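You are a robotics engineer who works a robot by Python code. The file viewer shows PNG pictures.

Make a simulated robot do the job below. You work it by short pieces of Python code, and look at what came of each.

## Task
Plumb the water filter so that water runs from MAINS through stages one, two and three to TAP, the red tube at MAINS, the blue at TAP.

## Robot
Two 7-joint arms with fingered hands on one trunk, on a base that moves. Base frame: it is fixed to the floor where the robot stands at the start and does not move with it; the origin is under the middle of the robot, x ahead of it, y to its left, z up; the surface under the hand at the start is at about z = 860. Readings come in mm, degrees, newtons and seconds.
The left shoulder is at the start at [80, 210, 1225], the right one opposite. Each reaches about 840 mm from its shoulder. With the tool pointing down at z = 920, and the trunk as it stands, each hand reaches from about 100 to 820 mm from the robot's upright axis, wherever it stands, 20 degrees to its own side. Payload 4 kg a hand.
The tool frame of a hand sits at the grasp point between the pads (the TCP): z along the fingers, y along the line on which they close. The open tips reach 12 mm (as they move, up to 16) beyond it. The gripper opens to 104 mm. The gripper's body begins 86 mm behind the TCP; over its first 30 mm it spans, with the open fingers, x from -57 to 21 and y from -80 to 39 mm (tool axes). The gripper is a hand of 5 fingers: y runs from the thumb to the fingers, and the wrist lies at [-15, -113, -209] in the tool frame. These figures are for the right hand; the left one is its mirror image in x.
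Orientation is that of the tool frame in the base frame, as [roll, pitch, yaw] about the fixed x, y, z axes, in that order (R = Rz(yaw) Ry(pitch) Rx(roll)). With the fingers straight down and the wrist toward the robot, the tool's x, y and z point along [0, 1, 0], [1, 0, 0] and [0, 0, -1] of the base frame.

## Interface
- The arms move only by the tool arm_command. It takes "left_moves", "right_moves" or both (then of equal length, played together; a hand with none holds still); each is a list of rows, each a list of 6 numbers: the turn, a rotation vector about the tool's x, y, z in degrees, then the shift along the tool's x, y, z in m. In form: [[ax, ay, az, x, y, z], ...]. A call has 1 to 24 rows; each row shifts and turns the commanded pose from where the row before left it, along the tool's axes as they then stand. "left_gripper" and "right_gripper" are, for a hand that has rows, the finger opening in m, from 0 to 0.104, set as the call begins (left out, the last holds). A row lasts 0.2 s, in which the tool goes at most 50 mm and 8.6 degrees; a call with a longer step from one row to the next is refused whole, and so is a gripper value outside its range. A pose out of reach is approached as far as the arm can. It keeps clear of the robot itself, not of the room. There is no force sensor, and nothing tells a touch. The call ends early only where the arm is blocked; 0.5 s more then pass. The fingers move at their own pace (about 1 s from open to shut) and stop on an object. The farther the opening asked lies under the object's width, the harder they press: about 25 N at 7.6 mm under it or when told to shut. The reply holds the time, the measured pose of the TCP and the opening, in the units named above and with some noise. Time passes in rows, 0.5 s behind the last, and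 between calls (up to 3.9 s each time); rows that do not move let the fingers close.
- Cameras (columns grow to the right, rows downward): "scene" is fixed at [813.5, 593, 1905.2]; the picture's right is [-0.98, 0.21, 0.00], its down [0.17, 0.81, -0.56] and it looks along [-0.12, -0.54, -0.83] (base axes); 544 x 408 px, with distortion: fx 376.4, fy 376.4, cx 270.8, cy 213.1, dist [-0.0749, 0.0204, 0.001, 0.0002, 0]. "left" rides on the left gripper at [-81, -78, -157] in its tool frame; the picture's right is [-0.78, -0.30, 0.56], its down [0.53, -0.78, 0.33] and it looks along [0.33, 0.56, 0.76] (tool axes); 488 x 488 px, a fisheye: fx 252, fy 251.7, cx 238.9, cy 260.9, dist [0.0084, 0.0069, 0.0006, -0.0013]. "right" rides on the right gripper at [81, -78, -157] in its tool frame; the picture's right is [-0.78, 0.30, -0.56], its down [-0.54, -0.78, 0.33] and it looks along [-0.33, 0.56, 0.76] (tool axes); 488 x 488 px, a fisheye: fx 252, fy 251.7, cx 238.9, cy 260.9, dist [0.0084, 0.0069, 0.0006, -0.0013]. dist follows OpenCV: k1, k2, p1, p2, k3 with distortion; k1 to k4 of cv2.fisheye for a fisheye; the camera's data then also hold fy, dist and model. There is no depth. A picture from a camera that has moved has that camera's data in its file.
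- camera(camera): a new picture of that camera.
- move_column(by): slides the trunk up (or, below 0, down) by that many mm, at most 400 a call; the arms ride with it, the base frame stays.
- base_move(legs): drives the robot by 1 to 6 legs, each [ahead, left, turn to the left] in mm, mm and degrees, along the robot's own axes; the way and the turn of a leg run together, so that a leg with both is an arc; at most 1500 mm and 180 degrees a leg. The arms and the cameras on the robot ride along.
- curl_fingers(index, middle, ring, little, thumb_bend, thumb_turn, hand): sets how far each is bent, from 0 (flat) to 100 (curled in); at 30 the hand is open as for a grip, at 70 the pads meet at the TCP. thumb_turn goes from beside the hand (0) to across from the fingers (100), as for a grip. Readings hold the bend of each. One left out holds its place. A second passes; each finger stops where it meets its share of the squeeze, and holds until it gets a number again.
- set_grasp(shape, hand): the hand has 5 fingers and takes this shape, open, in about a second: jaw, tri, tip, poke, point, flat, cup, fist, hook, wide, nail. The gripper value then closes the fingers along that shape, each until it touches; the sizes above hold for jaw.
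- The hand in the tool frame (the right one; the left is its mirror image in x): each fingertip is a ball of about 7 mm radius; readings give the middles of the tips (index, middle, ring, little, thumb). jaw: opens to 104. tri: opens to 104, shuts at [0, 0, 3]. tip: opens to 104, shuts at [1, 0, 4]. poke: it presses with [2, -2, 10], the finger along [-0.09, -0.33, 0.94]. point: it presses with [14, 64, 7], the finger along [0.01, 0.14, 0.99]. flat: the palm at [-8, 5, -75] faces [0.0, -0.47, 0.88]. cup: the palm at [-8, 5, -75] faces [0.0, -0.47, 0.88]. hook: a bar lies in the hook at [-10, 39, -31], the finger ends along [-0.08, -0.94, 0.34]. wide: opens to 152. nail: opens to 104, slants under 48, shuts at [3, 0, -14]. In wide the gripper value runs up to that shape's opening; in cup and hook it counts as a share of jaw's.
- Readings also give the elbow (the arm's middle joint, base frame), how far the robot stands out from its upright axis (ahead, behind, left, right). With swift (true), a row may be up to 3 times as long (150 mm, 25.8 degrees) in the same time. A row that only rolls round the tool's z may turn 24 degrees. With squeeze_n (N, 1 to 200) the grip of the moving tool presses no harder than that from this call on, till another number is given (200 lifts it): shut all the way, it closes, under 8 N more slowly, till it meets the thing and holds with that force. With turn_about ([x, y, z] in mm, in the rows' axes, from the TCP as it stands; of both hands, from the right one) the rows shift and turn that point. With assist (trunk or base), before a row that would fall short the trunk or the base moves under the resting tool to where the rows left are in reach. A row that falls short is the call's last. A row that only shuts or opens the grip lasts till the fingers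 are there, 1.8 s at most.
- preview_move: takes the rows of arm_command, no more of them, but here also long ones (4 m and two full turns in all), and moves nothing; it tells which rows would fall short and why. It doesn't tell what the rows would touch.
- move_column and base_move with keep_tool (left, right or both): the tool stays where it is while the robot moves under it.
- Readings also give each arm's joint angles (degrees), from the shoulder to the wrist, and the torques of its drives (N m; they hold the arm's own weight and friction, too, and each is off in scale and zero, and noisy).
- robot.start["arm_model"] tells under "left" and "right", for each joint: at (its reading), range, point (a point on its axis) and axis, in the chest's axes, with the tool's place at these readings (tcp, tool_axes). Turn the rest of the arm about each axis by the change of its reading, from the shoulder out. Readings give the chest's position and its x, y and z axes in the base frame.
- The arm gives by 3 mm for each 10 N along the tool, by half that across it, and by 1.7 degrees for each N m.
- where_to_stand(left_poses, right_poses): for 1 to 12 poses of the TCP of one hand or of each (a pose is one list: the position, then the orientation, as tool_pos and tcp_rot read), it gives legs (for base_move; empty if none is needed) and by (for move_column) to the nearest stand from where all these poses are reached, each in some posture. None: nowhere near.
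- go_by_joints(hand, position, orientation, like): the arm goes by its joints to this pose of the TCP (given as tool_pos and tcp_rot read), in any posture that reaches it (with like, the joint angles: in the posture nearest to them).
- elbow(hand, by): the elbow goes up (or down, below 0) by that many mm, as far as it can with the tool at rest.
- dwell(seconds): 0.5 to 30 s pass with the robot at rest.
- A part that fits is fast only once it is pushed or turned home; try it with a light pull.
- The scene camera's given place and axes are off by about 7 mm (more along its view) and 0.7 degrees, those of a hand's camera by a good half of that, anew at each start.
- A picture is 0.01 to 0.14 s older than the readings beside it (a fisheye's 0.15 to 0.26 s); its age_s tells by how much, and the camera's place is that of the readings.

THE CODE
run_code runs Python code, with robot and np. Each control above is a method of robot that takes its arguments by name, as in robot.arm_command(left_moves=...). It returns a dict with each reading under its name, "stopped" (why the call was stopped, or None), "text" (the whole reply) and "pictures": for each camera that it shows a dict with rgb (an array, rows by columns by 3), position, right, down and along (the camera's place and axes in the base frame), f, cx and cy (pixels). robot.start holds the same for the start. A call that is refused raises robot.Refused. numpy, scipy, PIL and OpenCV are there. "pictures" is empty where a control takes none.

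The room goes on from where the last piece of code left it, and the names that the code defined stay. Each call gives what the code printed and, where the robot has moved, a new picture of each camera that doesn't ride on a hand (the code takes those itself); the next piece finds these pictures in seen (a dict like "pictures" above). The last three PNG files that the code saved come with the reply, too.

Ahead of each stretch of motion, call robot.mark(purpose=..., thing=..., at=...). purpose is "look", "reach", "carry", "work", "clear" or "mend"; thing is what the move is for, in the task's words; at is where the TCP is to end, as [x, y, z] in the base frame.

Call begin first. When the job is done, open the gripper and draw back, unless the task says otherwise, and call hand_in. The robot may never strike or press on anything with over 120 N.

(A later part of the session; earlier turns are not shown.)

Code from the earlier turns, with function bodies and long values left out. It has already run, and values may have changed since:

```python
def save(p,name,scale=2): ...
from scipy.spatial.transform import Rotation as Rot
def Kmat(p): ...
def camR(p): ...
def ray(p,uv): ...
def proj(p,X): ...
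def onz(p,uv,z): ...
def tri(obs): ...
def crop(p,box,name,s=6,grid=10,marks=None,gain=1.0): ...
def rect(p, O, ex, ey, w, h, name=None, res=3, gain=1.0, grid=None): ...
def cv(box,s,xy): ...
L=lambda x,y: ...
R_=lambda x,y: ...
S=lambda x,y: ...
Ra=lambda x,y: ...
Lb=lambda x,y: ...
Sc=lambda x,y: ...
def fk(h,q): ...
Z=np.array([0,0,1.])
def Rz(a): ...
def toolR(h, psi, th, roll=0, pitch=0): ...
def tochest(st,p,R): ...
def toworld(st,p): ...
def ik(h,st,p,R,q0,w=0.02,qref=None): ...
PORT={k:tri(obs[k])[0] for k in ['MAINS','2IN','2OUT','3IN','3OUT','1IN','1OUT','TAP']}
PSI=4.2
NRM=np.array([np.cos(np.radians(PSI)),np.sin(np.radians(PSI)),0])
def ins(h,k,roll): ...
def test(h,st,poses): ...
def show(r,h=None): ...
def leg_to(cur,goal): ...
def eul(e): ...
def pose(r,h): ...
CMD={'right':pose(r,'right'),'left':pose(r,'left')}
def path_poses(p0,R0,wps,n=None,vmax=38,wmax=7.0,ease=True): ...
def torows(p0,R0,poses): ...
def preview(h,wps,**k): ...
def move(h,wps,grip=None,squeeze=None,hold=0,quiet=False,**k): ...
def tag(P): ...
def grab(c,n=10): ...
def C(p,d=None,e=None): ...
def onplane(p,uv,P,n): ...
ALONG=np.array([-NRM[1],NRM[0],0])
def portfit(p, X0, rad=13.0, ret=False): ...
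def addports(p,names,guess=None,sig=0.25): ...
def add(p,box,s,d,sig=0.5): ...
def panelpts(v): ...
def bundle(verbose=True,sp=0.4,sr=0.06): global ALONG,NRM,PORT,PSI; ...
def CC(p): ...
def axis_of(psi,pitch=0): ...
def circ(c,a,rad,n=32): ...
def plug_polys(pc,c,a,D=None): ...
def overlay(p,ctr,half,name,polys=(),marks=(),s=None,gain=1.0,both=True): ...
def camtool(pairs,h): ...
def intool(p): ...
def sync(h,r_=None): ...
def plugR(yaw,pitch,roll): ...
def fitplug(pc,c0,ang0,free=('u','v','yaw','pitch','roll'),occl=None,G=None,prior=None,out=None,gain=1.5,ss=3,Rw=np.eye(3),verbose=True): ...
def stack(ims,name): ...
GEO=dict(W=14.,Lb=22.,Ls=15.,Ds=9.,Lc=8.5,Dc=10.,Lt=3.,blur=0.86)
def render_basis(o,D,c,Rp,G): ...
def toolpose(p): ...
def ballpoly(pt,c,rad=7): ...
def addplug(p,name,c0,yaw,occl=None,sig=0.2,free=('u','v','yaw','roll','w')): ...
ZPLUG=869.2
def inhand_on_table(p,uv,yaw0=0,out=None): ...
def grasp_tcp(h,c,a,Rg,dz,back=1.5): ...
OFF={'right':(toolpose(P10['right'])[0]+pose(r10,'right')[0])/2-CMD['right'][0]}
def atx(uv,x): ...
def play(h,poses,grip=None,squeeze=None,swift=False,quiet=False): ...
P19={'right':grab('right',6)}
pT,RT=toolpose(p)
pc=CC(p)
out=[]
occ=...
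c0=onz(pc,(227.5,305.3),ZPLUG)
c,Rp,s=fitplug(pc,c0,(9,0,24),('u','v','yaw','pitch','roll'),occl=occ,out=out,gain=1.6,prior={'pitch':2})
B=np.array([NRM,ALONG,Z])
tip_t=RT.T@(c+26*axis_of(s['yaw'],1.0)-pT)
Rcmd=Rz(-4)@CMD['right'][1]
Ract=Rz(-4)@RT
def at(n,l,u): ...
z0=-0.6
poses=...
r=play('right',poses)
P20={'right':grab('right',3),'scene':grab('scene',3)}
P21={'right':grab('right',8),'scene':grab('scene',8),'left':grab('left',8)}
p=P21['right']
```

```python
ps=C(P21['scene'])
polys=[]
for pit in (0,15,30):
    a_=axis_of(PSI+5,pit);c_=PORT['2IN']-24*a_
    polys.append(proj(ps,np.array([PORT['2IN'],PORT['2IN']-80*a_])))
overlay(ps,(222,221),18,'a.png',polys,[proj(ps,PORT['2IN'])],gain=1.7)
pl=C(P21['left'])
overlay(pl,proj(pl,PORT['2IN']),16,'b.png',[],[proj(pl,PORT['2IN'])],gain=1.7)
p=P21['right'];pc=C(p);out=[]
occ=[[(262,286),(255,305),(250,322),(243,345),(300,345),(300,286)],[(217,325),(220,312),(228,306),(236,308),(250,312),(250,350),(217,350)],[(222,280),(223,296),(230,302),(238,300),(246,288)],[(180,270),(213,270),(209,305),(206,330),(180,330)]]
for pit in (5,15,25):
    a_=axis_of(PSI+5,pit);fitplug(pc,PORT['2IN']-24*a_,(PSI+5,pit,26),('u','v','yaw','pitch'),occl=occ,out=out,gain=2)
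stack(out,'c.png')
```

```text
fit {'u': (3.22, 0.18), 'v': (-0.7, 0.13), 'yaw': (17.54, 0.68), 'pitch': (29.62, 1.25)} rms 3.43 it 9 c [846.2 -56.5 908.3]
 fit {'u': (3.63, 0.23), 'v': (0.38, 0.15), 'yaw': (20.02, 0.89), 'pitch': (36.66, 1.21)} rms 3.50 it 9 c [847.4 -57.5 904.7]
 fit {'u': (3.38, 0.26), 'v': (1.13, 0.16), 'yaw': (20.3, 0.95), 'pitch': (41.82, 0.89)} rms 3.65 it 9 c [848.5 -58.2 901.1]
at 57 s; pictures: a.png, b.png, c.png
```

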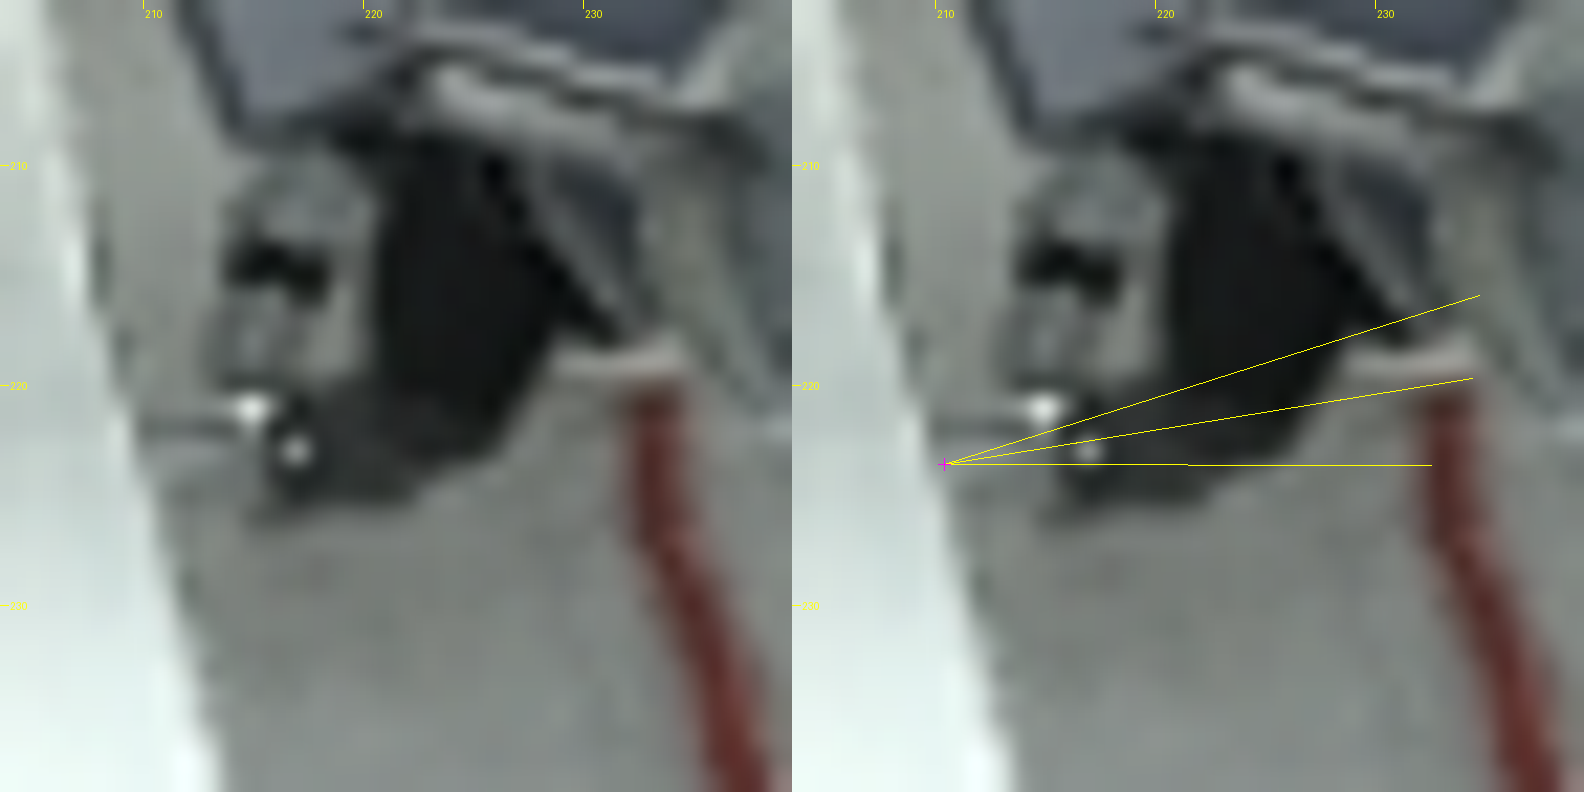

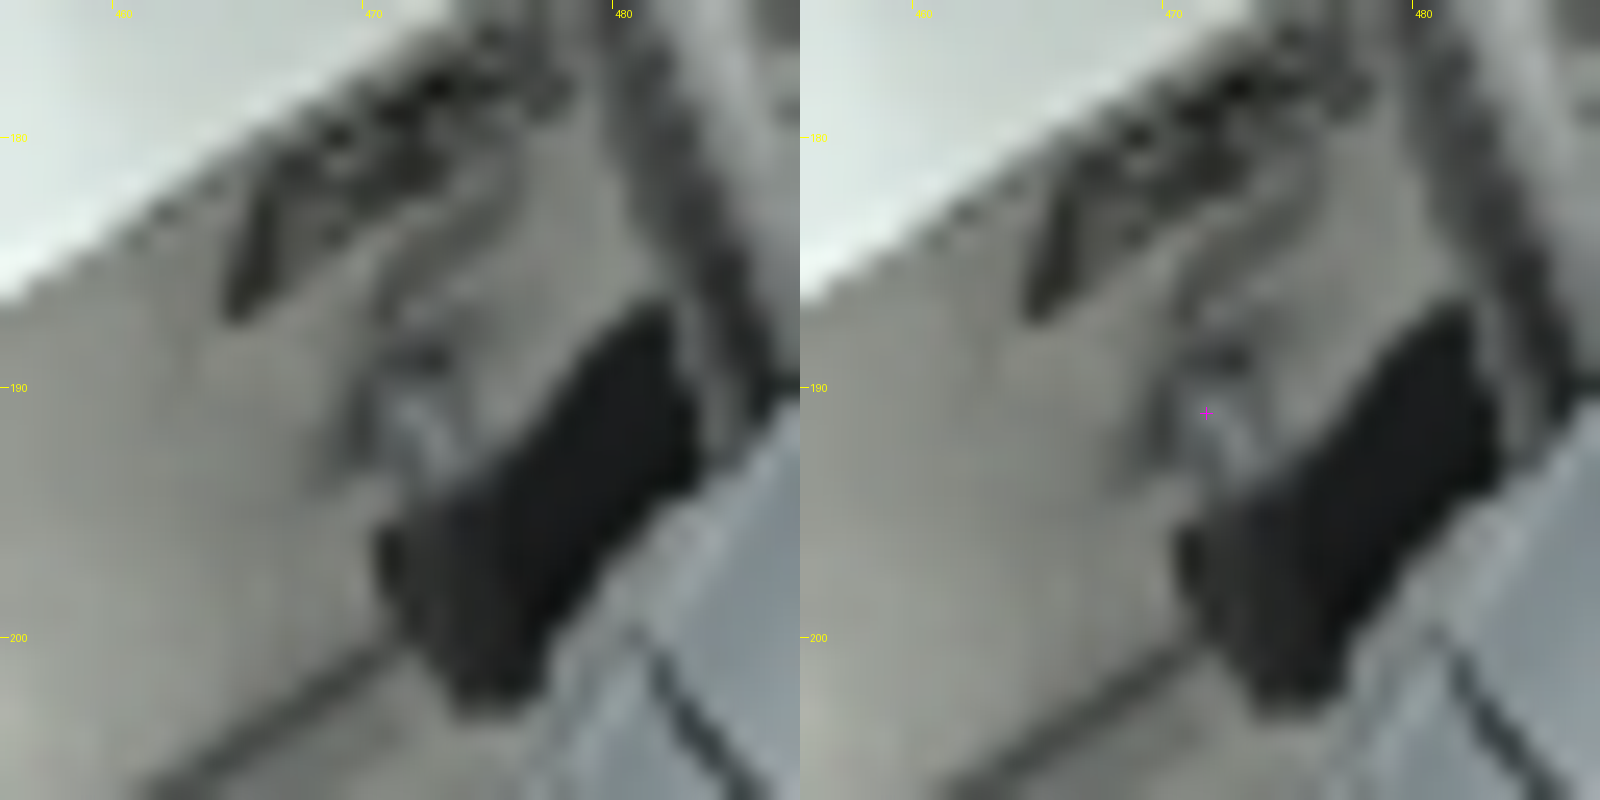

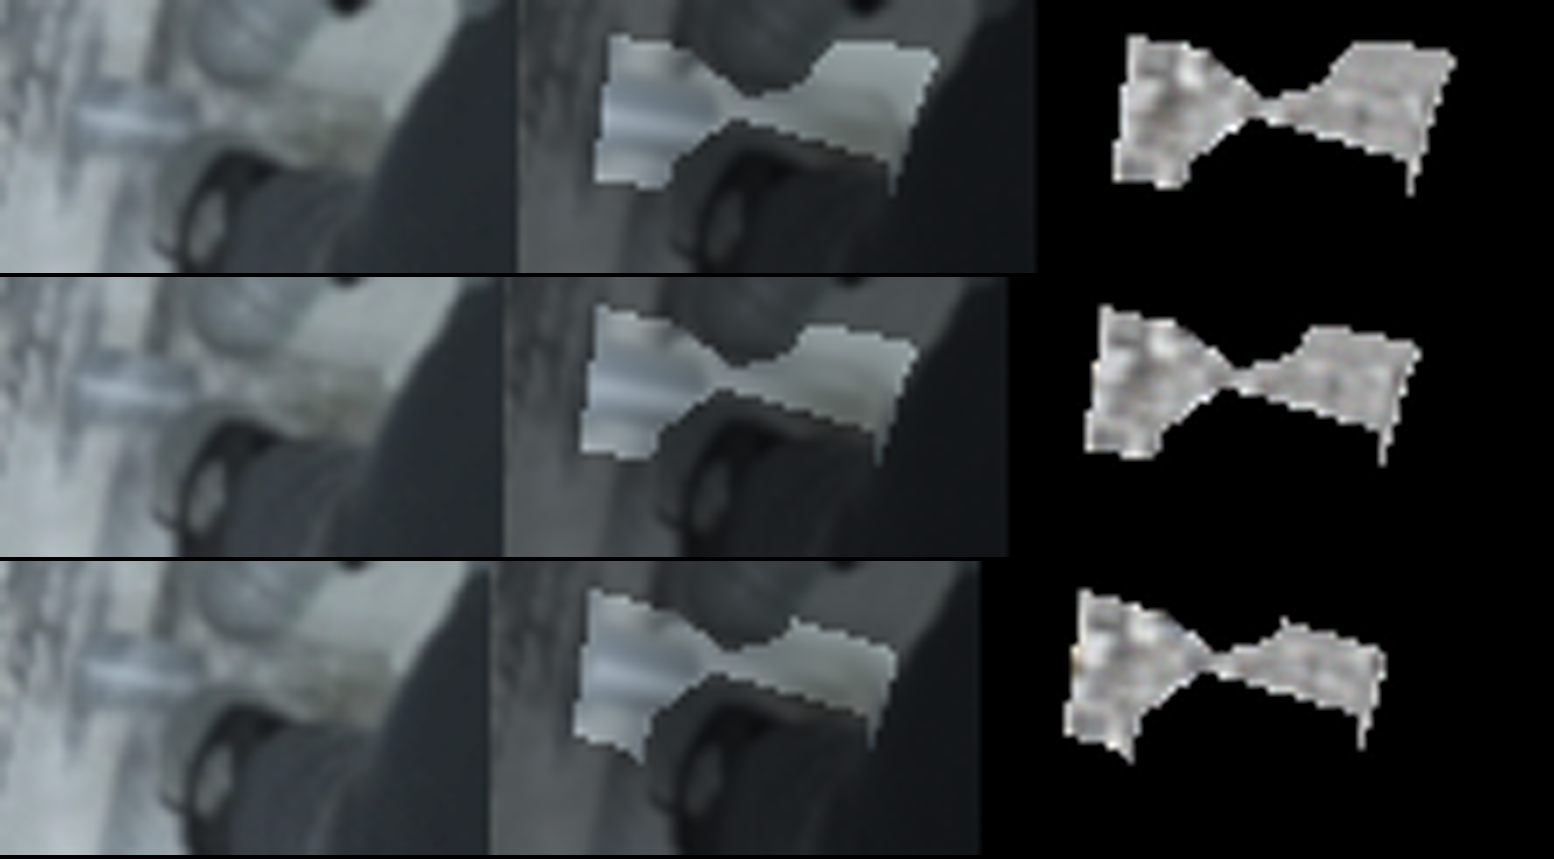

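```python
import inspect,time
p=robot.camera(camera='right')
print(p['text'][:1500])
pr=p['pictures']['right']
from PIL import Image
Image.fromarray(pr['rgb']).resize((976,976),Image.LANCZOS).save('r0.png')
ps=robot.camera(camera='scene')['pictures']['scene']
Image.fromarray(ps['rgb']).resize((1088,816),Image.LANCZOS).save('s0.png')
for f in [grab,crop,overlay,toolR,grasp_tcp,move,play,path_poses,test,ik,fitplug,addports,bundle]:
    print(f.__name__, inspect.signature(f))
```

```text
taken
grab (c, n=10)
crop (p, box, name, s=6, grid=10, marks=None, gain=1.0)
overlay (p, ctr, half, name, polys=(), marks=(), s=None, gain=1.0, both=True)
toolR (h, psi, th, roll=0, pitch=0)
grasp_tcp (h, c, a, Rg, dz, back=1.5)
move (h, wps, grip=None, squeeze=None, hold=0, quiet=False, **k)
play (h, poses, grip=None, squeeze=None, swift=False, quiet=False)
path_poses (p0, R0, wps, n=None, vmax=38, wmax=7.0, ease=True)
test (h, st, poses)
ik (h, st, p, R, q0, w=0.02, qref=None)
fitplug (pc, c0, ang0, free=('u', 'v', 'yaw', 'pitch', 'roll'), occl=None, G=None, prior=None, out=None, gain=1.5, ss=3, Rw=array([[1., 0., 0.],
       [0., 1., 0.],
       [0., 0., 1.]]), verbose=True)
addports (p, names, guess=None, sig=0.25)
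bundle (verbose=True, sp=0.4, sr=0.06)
at 57 s; pictures: r0.png, s0.png
```

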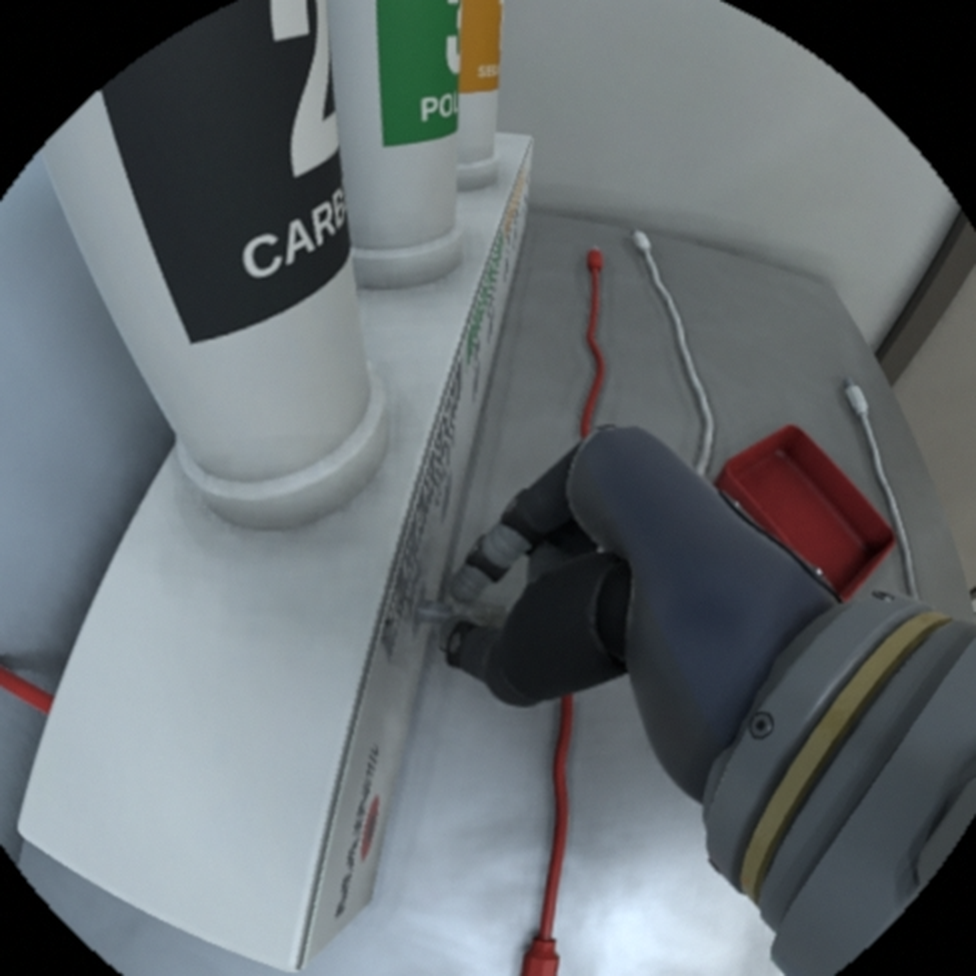

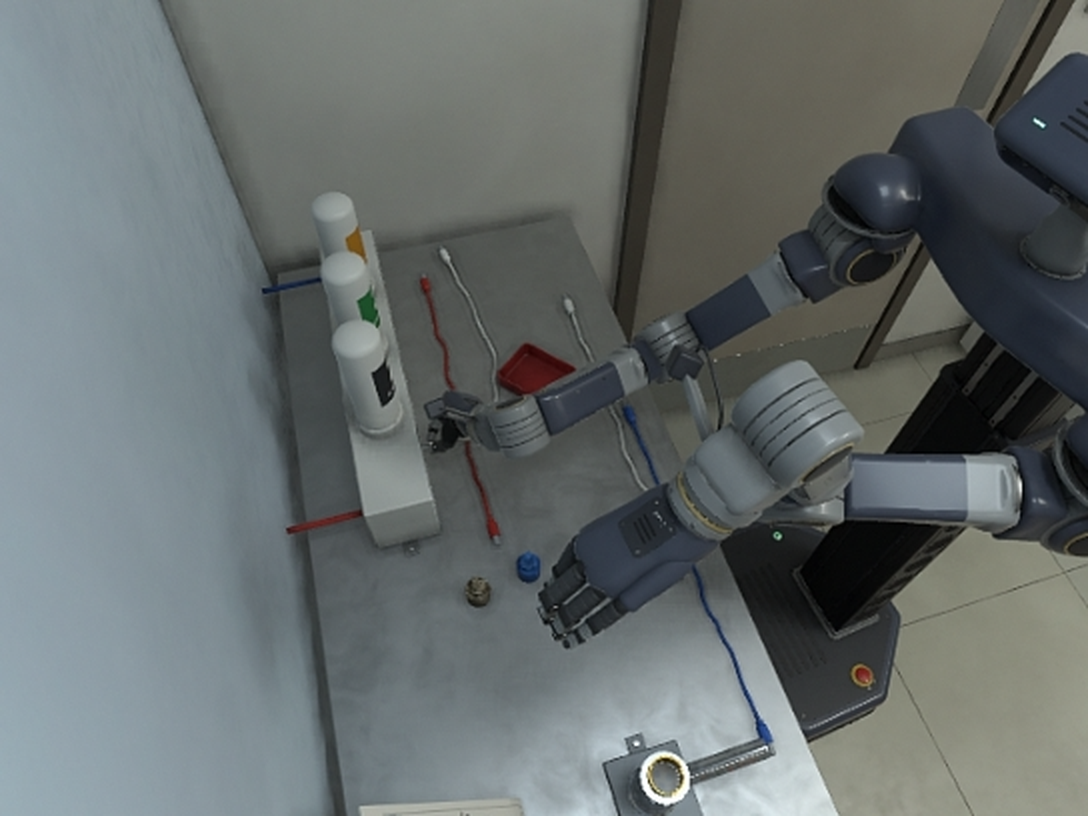

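```python
im=Image.fromarray(pr['rgb'][270:345,185:275]).resize((90*12,75*12),Image.BICUBIC)
a=np.clip(np.asarray(im).astype(float)*1.6,0,255).astype(np.uint8)
Image.fromarray(a).save('z0.png')
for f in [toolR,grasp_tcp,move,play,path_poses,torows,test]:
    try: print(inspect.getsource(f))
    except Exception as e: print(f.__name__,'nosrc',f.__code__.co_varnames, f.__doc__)
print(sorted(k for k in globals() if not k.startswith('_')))
print(robot.start['text'][:3000])
```

```text
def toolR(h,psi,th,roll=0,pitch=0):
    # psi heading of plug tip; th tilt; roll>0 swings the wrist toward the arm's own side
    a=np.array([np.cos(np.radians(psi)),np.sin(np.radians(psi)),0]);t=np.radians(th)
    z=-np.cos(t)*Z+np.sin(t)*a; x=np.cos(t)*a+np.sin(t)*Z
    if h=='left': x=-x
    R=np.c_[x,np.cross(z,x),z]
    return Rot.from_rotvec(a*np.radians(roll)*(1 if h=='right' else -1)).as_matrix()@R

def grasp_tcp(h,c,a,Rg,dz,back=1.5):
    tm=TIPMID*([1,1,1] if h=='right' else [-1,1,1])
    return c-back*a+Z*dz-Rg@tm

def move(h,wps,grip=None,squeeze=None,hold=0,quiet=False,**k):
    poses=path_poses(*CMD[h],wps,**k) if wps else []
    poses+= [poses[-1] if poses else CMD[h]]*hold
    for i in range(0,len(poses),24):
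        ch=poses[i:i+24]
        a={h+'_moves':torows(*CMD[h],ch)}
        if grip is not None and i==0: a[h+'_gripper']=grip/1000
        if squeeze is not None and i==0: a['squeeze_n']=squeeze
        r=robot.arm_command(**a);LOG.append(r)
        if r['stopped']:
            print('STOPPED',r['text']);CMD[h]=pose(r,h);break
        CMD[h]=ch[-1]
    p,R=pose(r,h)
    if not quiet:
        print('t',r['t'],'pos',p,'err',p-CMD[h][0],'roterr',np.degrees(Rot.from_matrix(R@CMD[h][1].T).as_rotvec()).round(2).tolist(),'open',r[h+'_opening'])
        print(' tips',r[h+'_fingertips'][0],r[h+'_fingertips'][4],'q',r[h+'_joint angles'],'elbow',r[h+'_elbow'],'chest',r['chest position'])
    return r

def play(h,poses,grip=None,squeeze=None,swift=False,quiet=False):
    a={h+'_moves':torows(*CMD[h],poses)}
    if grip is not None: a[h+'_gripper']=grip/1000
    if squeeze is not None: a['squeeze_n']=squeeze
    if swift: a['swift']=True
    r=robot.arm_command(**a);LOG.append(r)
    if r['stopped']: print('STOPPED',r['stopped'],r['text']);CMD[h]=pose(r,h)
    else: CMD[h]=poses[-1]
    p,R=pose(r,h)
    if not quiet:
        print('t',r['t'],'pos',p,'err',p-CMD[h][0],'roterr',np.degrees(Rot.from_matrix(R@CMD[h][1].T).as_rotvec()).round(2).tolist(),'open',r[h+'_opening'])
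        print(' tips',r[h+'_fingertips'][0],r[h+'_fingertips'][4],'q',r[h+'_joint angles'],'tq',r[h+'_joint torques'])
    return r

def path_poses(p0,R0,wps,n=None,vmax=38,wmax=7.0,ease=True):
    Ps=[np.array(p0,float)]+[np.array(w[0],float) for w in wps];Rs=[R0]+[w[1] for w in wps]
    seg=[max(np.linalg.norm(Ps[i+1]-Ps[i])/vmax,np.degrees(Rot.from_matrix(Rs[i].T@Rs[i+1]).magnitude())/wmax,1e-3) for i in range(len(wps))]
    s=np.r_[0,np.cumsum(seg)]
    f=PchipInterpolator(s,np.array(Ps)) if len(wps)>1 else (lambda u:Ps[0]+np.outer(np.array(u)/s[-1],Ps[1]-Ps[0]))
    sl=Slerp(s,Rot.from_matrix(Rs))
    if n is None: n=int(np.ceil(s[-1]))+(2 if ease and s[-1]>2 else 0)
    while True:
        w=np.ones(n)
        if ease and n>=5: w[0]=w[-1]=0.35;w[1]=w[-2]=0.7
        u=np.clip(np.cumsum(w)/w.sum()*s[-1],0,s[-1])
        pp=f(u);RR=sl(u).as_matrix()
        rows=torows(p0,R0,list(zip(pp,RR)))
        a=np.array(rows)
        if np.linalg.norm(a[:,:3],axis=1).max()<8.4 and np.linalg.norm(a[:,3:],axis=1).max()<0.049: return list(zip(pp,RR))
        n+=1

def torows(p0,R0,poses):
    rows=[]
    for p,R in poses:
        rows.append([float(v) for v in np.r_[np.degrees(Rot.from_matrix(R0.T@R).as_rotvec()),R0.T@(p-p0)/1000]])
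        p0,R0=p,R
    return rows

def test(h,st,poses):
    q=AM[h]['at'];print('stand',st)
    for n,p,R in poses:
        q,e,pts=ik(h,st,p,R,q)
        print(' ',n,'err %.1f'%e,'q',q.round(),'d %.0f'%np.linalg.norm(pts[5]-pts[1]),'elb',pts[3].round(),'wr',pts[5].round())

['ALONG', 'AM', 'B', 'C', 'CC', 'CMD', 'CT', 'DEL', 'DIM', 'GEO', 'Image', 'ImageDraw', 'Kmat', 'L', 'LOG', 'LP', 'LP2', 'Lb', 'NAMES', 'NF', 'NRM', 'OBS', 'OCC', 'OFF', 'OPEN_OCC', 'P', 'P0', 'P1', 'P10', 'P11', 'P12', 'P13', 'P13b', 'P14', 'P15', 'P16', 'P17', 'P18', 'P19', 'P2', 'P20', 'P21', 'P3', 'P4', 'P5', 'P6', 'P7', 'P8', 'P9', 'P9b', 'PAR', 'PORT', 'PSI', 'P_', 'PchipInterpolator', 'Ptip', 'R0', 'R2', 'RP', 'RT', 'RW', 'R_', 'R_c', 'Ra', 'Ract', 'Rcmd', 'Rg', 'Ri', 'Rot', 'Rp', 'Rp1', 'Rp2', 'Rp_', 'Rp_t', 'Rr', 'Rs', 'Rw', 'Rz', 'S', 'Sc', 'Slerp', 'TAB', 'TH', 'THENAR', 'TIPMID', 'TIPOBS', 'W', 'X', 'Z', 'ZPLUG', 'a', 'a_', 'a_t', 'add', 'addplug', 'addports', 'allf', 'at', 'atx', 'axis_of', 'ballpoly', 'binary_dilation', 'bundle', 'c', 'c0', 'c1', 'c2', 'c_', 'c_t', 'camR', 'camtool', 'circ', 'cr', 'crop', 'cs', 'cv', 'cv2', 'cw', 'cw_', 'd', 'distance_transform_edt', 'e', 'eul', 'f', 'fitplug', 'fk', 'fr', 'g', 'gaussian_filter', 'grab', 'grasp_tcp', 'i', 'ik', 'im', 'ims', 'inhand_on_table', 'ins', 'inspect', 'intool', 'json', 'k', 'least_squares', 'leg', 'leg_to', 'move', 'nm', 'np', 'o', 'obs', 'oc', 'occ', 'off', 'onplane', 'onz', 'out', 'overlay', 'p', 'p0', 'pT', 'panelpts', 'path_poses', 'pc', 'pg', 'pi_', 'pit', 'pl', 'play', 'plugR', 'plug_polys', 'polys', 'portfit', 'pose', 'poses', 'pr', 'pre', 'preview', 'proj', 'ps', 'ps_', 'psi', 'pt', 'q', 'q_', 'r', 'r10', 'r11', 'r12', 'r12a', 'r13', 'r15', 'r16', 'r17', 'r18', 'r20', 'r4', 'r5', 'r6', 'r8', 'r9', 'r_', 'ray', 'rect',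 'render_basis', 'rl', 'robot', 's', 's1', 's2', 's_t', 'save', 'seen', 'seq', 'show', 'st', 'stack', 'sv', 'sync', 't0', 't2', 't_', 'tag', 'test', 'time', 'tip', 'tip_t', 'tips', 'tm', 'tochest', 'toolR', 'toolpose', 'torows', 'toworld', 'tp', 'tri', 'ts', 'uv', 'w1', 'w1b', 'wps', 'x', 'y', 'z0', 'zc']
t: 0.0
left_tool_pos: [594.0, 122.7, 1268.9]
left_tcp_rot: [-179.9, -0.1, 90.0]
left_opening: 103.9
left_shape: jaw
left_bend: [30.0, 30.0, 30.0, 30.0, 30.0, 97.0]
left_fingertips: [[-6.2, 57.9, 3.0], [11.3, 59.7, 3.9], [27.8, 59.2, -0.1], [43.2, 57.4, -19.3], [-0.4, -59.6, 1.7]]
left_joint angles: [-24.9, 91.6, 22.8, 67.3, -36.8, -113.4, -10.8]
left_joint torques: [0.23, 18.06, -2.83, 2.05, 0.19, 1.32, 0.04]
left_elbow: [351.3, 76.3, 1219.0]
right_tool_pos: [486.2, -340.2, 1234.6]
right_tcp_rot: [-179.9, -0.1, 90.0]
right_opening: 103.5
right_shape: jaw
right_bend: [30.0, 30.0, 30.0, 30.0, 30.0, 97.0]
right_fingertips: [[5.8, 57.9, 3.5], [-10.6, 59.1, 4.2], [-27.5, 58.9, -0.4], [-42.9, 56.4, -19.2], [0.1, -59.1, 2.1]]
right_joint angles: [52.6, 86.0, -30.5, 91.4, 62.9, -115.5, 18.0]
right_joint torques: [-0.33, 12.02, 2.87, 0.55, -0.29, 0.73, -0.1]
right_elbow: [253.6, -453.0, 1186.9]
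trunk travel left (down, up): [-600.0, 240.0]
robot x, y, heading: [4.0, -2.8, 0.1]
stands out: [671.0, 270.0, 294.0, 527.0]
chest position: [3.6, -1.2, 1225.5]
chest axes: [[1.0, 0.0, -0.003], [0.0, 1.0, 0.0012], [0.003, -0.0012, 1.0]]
at 57 s; pictures: z0.png
```

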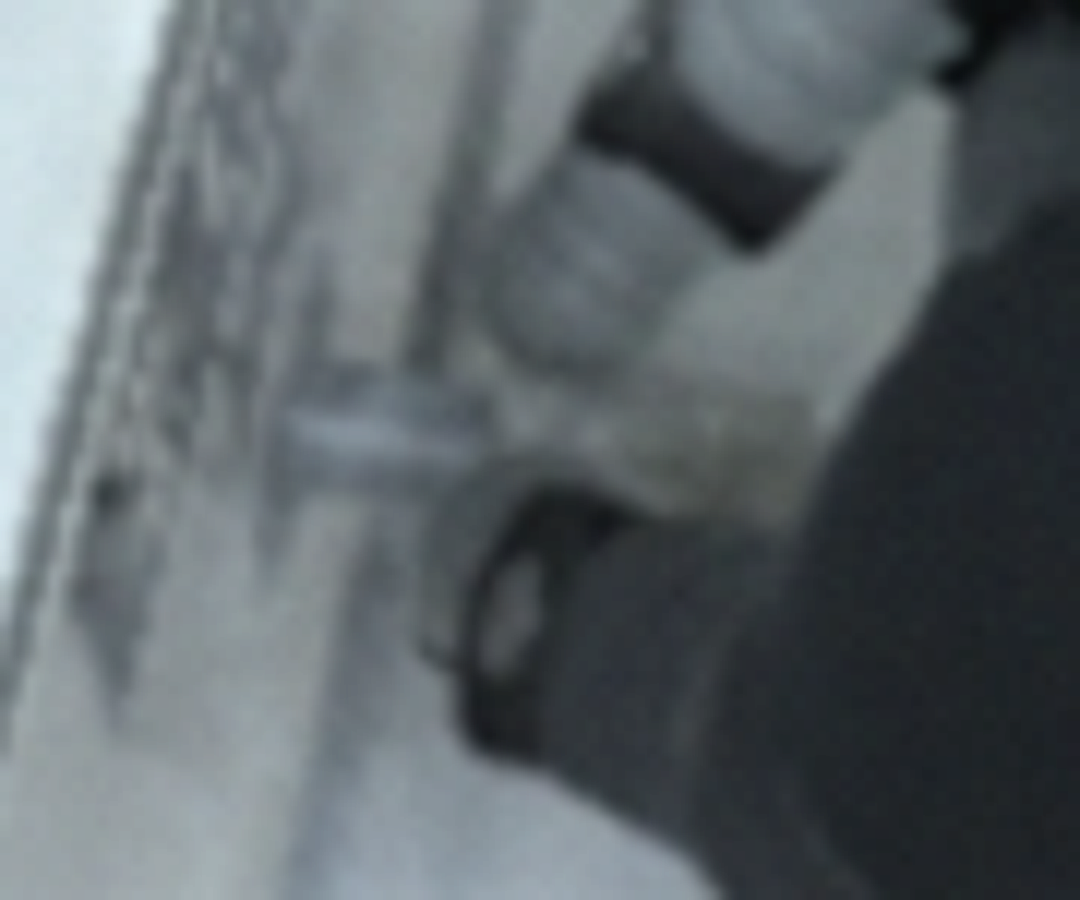

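```python
Sx=grab('scene',12); Lx=grab('left',6)
print(Sx.keys())
crop(Sx,(195,170,315,250),'z1.png',s=9,grid=20)
crop(Sx,(260,170,440,330),'z2.png',s=6,grid=20)
Image.fromarray(np.clip(Lx['rgb'],0,255).astype(np.uint8)).resize((976,976),Image.LANCZOS).save('l0.png')
print(Lx['position'], proj(Sx,np.array(Lx['position'])), proj(Sx,np.array(pr['position'])))
```

```text
dict_keys(['position', 'right', 'down', 'along', 'f', 'cx', 'cy', 'fy', 'dist', 'model', 'age_s', 'rgb', 'cam'])
[ 634.9  262.2 1425.7] [336.8 191.9] [216.  206.5]
at 57 s; pictures: z1.png, z2.png, l0.png
```

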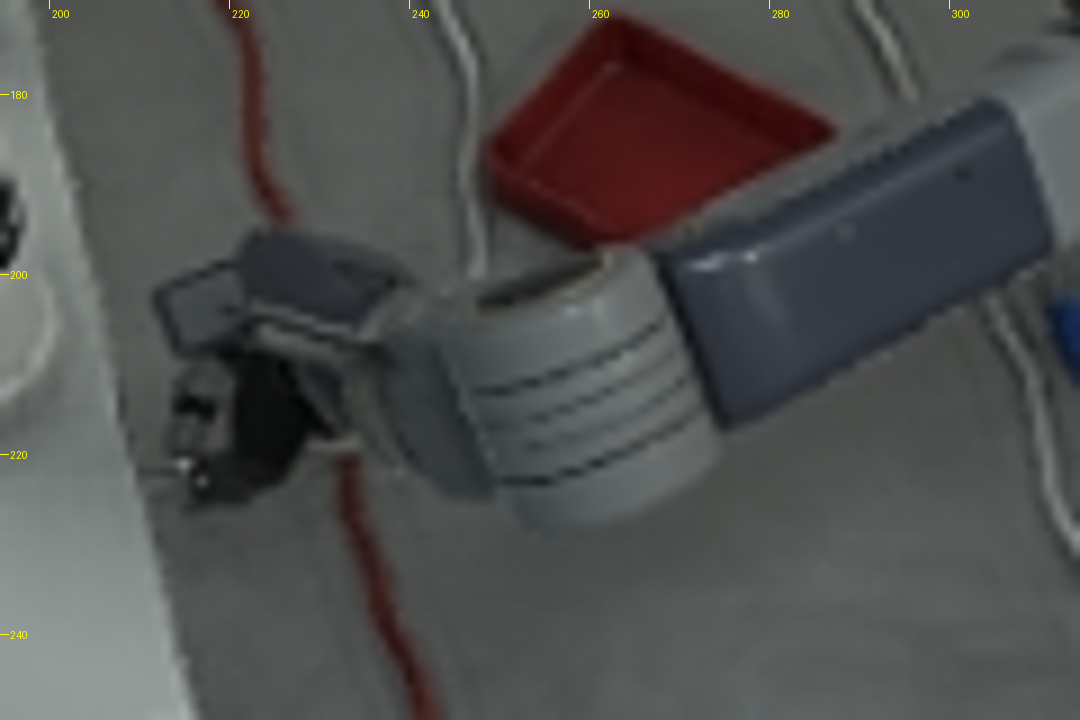

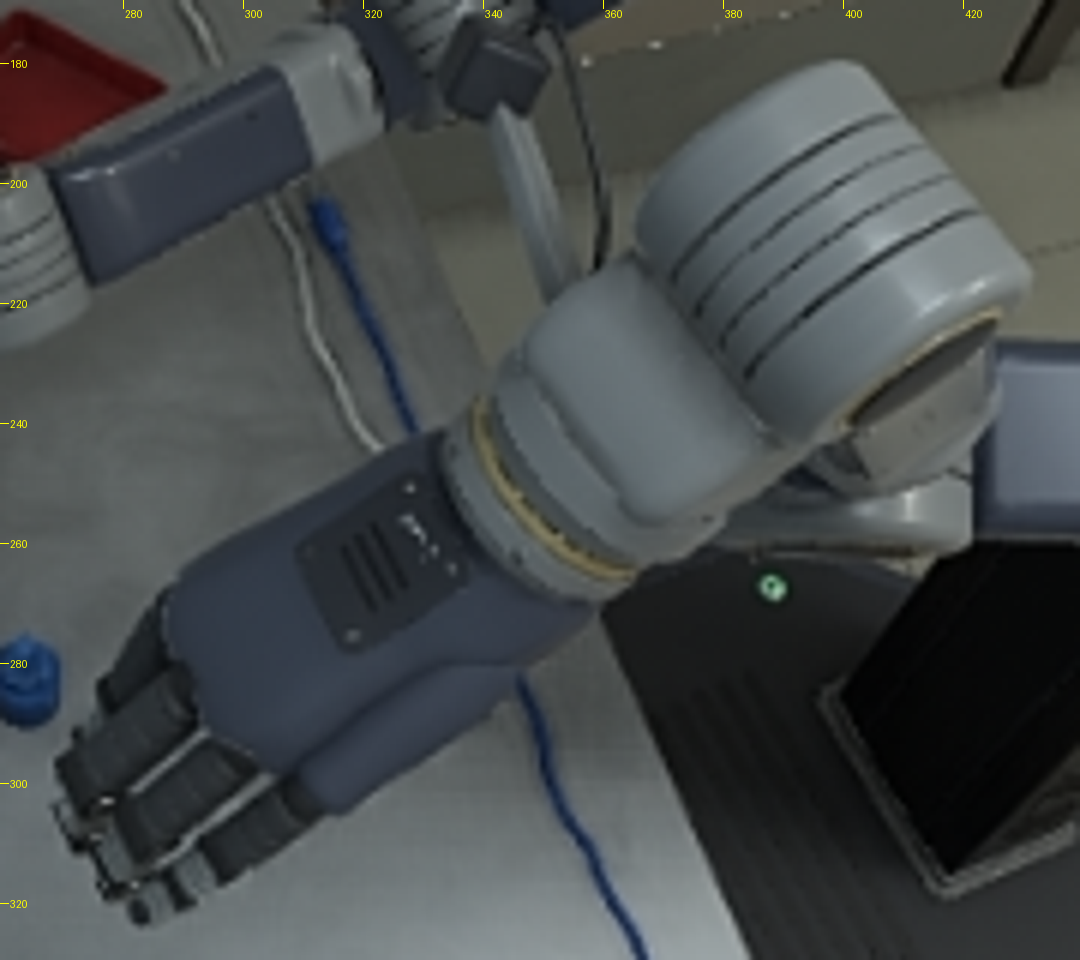

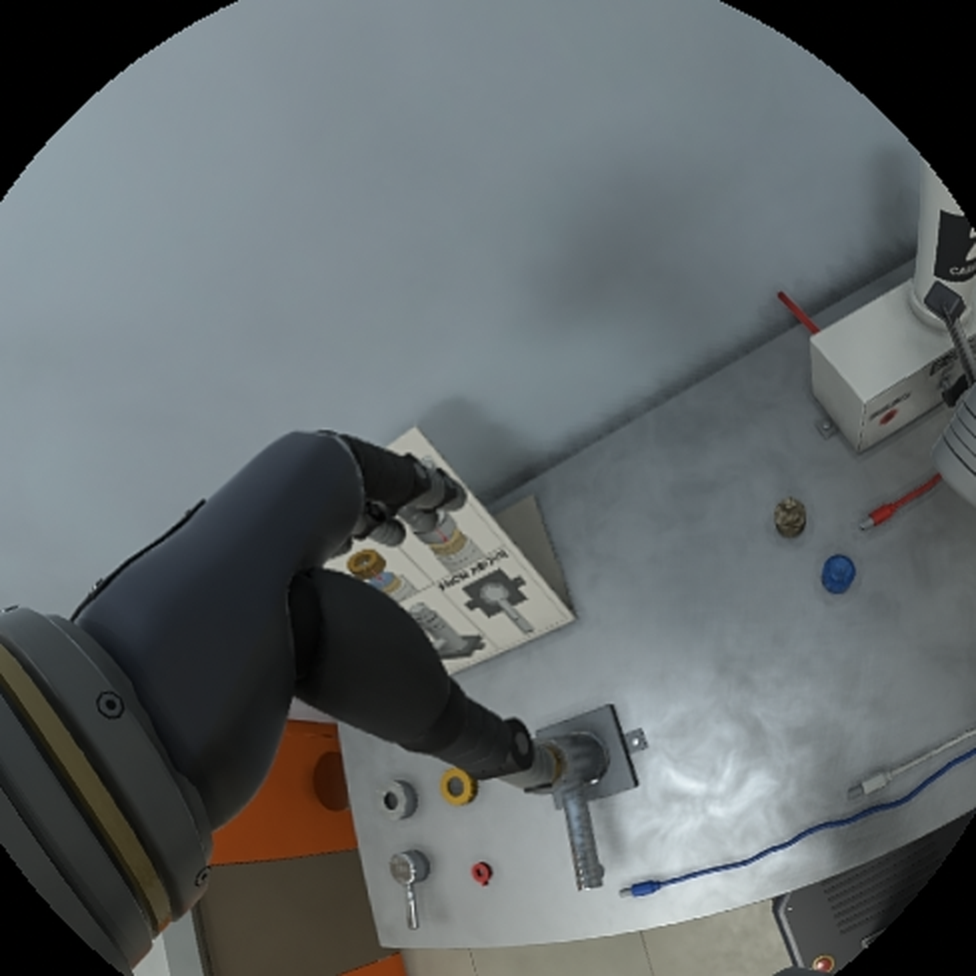

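```python
p0,R0=CMD['right'];print(p0,np.degrees(Rot.from_matrix(R0).as_euler('xyz')))
robot.mark(purpose='mend',thing='white tube: lay the jammed plug back on the table',at=[765,-35,881])
poses=[(p0-16*NRM,R0),(p0-52*NRM-9*Z+3*ALONG,toolR('right',2,31)),(p0-76*NRM-24*Z+14*ALONG,toolR('right',10,29)),(np.array([765,-35,881.]),toolR('right',17,27))]
r=play('right',poses)
Pa=grab('right',4)
save(Pa,'r0.png',2) if False else Image.fromarray(np.clip(Pa['rgb'],0,255).astype(np.uint8)).resize((976,976),Image.LANCZOS).save('r0.png')
```

```text
[852.6 -55.9 912.8] [-177.   -33.    -5.3]
t 58.6 pos [766.4 -35.9 881. ] err [ 1.4 -0.9  0. ] roterr [0.0, -0.0, 0.4] open 0.3
 tips [1.8, 4.2, 4.3] [0.7, -6.3, 3.5] q [25.3, 32.0, -45.1, 83.3, -19.4, -89.7, 107.4] tq [-0.81, 10.49, 1.44, 5.11, -0.9, 0.24, -0.06]
at 59 s; pictures: scene, r0.png
```

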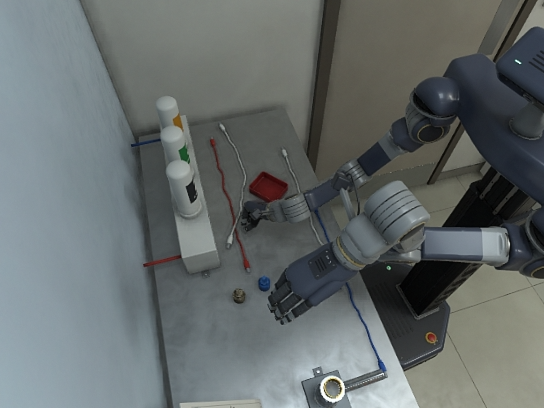

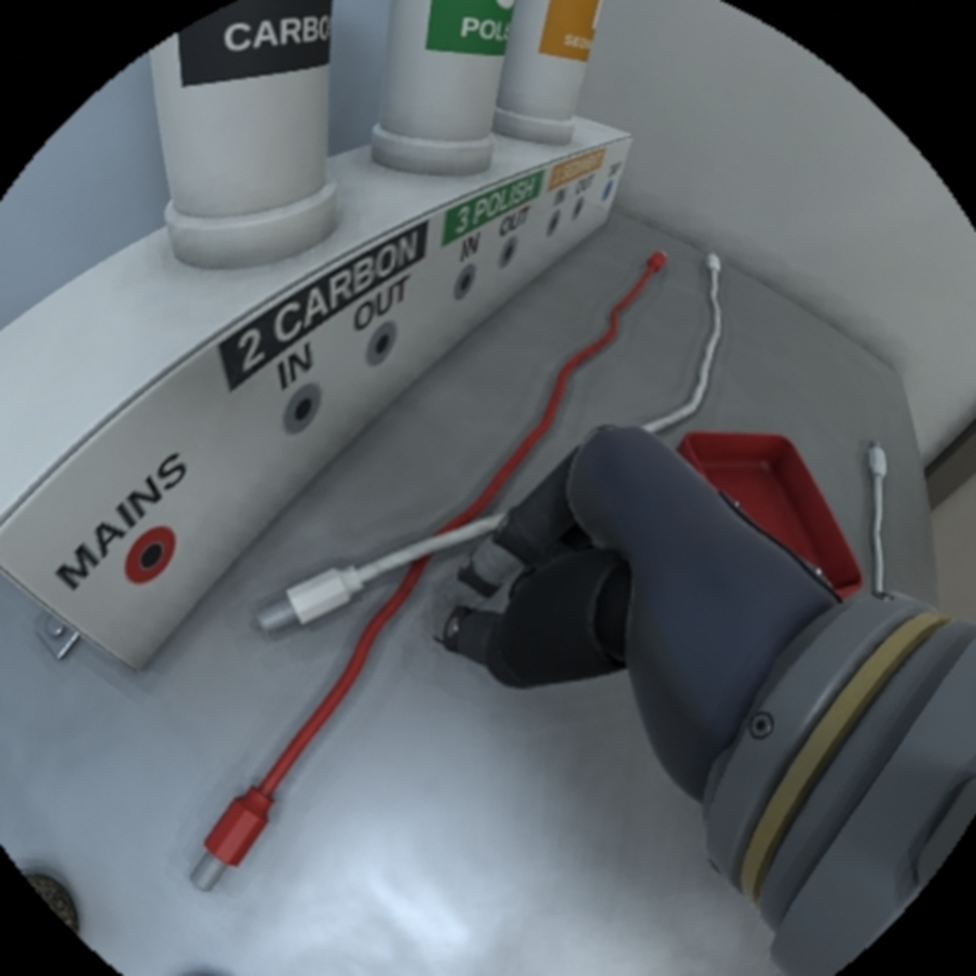

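```python
Pa=grab('right',16)
crop(Pa,(115,265,205,330),'z1.png',s=11,gain=1.3)
crop(Pa,(80,375,160,455),'z2.png',s=11,gain=1.3)
```

```text
at 59 s; pictures: z1.png, z2.png
```

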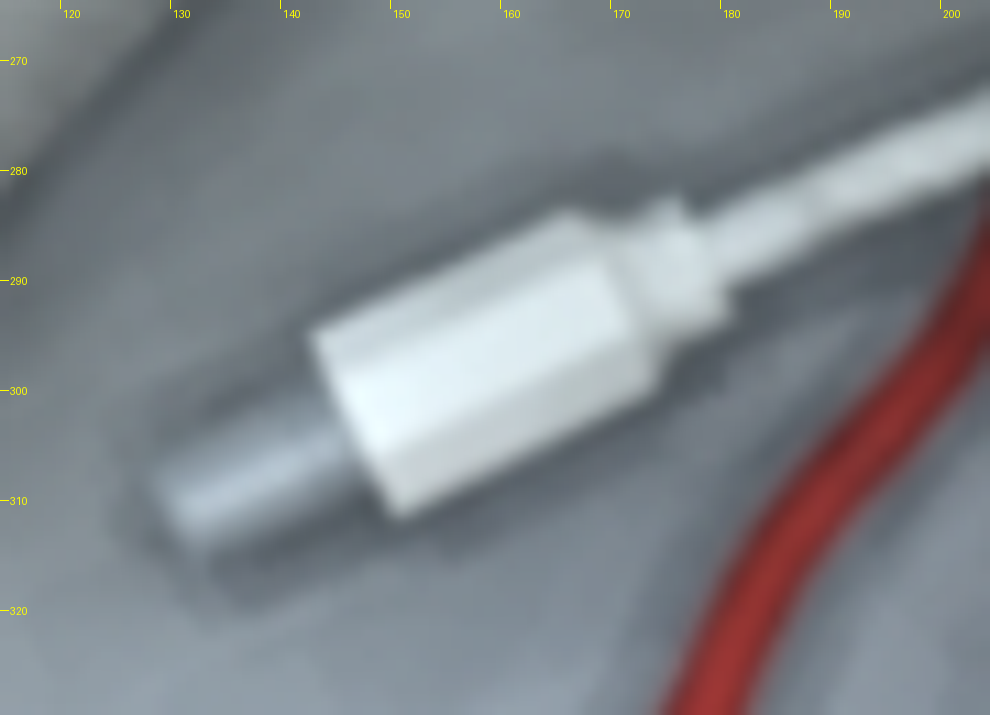

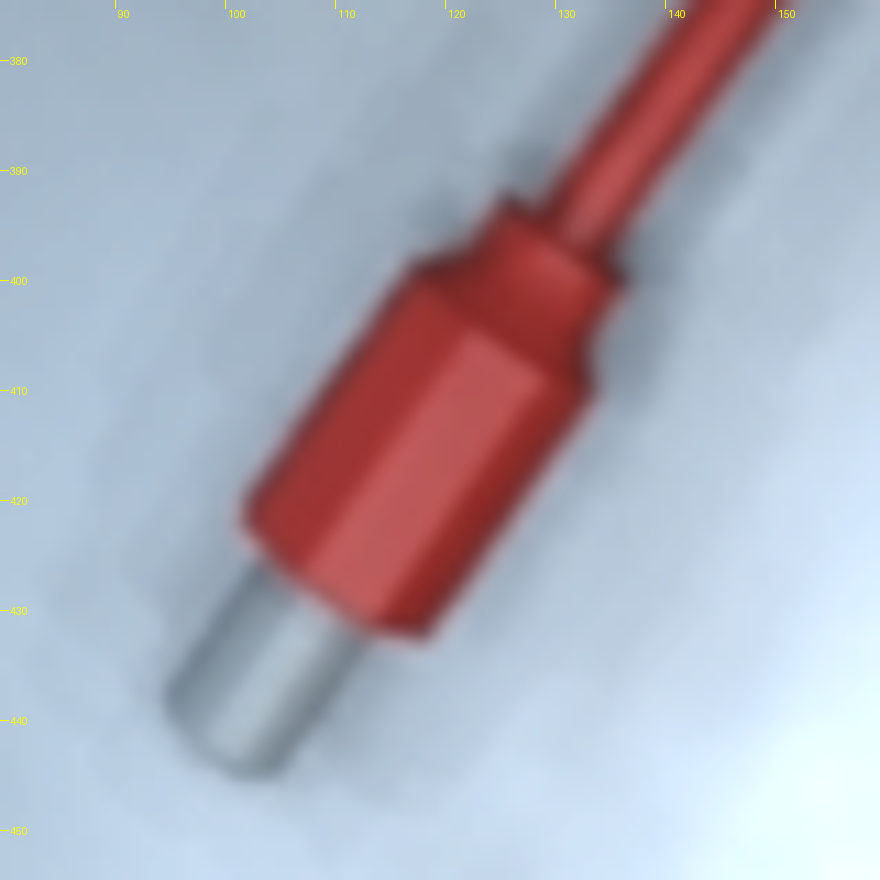

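```python
hs=addports(Pa,['MAINS','2IN','2OUT','3IN','3OUT']);bundle(sp=0.7,sr=0.12)
pc=CC(Pa)
res={}
for nm,uv,uv2 in [('W',(158.5,298),(131,311)),('R',(118,415),(99,442))]:
    c=onz(pc,uv,ZPLUG);t=onz(pc,uv2,ZPLUG);yaw=np.degrees(np.arctan2(*(t-c)[[1,0]]));print(nm,c,yaw)
    out=[]
    for nf,W_,rolls in [(8,14,(0,22.5)),(6,13,(0,30))]:
        NF=nf
        for ro in rolls:
            print(nf,ro,end='')
            res[nm,nf,ro]=fitplug(pc,c,(yaw,0,ro),free=('u','v','yaw','roll','W','Lb'),G=dict(GEO,W=W_),out=out,gain=1.2)
    stack(out,'f_%s.png'%nm) if False else Image.fromarray(np.vstack(out)).save('f_%s.png'%nm)
NF=8
```

```text
MAINS [75.27, 277.5] [1.84, 1.81]
2IN [151.16, 204.23] [1.07, 1.14]
2OUT [190.74, 171.56] [0.56, 0.83]
3IN [232.22, 140.72] [-0.15, 0.59]
3OUT [253.75, 125.86] [-0.53, 0.34]
cost 104.28342909491694 n 264
scene [2.33, -0.87, -1.93, -0.12, -0.06, -0.35] [3.84, 3.68, 4.57, 0.18, 0.19, 0.22]
left [2.25, -1.38, 0.19, 0.14, 0.19, 0.2] [1.57, 1.61, 1.98, 0.17, 0.17, 0.13]
right [3.39, 0.8, -5.77, -0.24, 0.24, -0.05] [0.39, 0.75, 1.17, 0.08, 0.07, 0.1]
panel [859.8, 33.1, 911.02, 4.39, 87.05, 55.97, 78.87] [0.5, 0.43, 1.42, 0.12, 0.22, 0.15, 0.21]
right [ 741.4   37.5 1058. ] [0.67, 0.43, 0.93, 0.08, -0.11, -0.25] rms 0.16 worst 3OUT 0.32
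W [817.8  -6.7 869.2] 67.51683865587371
8 0 fit {'u': (0.27, 0.03), 'v': (0.27, 0.03), 'yaw': (67.99, 0.11), 'roll': (-21.57, 0.33), 'W': (15.08, 0.05), 'Lb': (21.98, 0.05)} rms 2.52 it 9 c [818.2  -6.5 869.3]
8 22.5 fit {'u': (0.27, 0.03), 'v': (0.28, 0.03), 'yaw': (67.92, 0.11), 'roll': (23.37, 0.33), 'W': (15.06, 0.05), 'Lb': (21.93, 0.05)} rms 2.49 it 9 c [818.2  -6.5 869.3]
6 0 fit {'u': (0.36, 0.04), 'v': (0.44, 0.03), 'yaw': (67.71, 0.14), 'roll': (7.44, 0.51), 'W': (13.17, 0.06), 'Lb': (21.64, 0.07)} rms 3.15 it 5 c [818.3  -6.5 869.4]
6 30 fit {'u': (0.35, 0.04), 'v': (0.43, 0.03), 'yaw': (67.66, 0.13), 'roll': (7.54, 0.5), 'W': (13.17, 0.06), 'Lb': (21.66, 0.07)} rms 3.15 it 9 c [818.3  -6.5 869.4]
R [779.3  86.3 869.2] 95.06860592689401
8 0 fit {'u': (0.82, 0.05), 'v': (-0.34, 0.04), 'yaw': (95.73, 0.18), 'roll': (-11.41, 0.36), 'W': (13.42, 0.11), 'Lb': (21.76, 0.1)} rms 5.77 it 9 c [778.8  87.1 869.3]
8 22.5 fit {'u': (0.71, 0.03), 'v': (0.1, 0.03), 'yaw': (95.26, 0.09), 'roll': (21.72, 0.35), 'W': (14.11, 0.05), 'Lb': (21.98, 0.06)} rms 3.56 it 9 c [779.3  87.  869.4]
6 0 fit {'u': (0.98, 0.05), 'v': (-0.16, 0.05), 'yaw': (95.57, 0.17), 'roll': (9.1, 0.68), 'W': (12.28, 0.09), 'Lb': (21.86, 0.1)} rms 4.52 it 9 c [779.   87.3 869.4]
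6 30 fit {'u': (0.98, 0.05), 'v': (-0.03, 0.05), 'yaw': (95.41, 0.15), 'roll': (9.12, 0.67), 'W': (12.58, 0.08), 'Lb': (21.86, 0.09)} rms 4.55 it 9 c [779.1  87.3 869.4]
at 59 s; pictures: f_W.png, f_R.png
```

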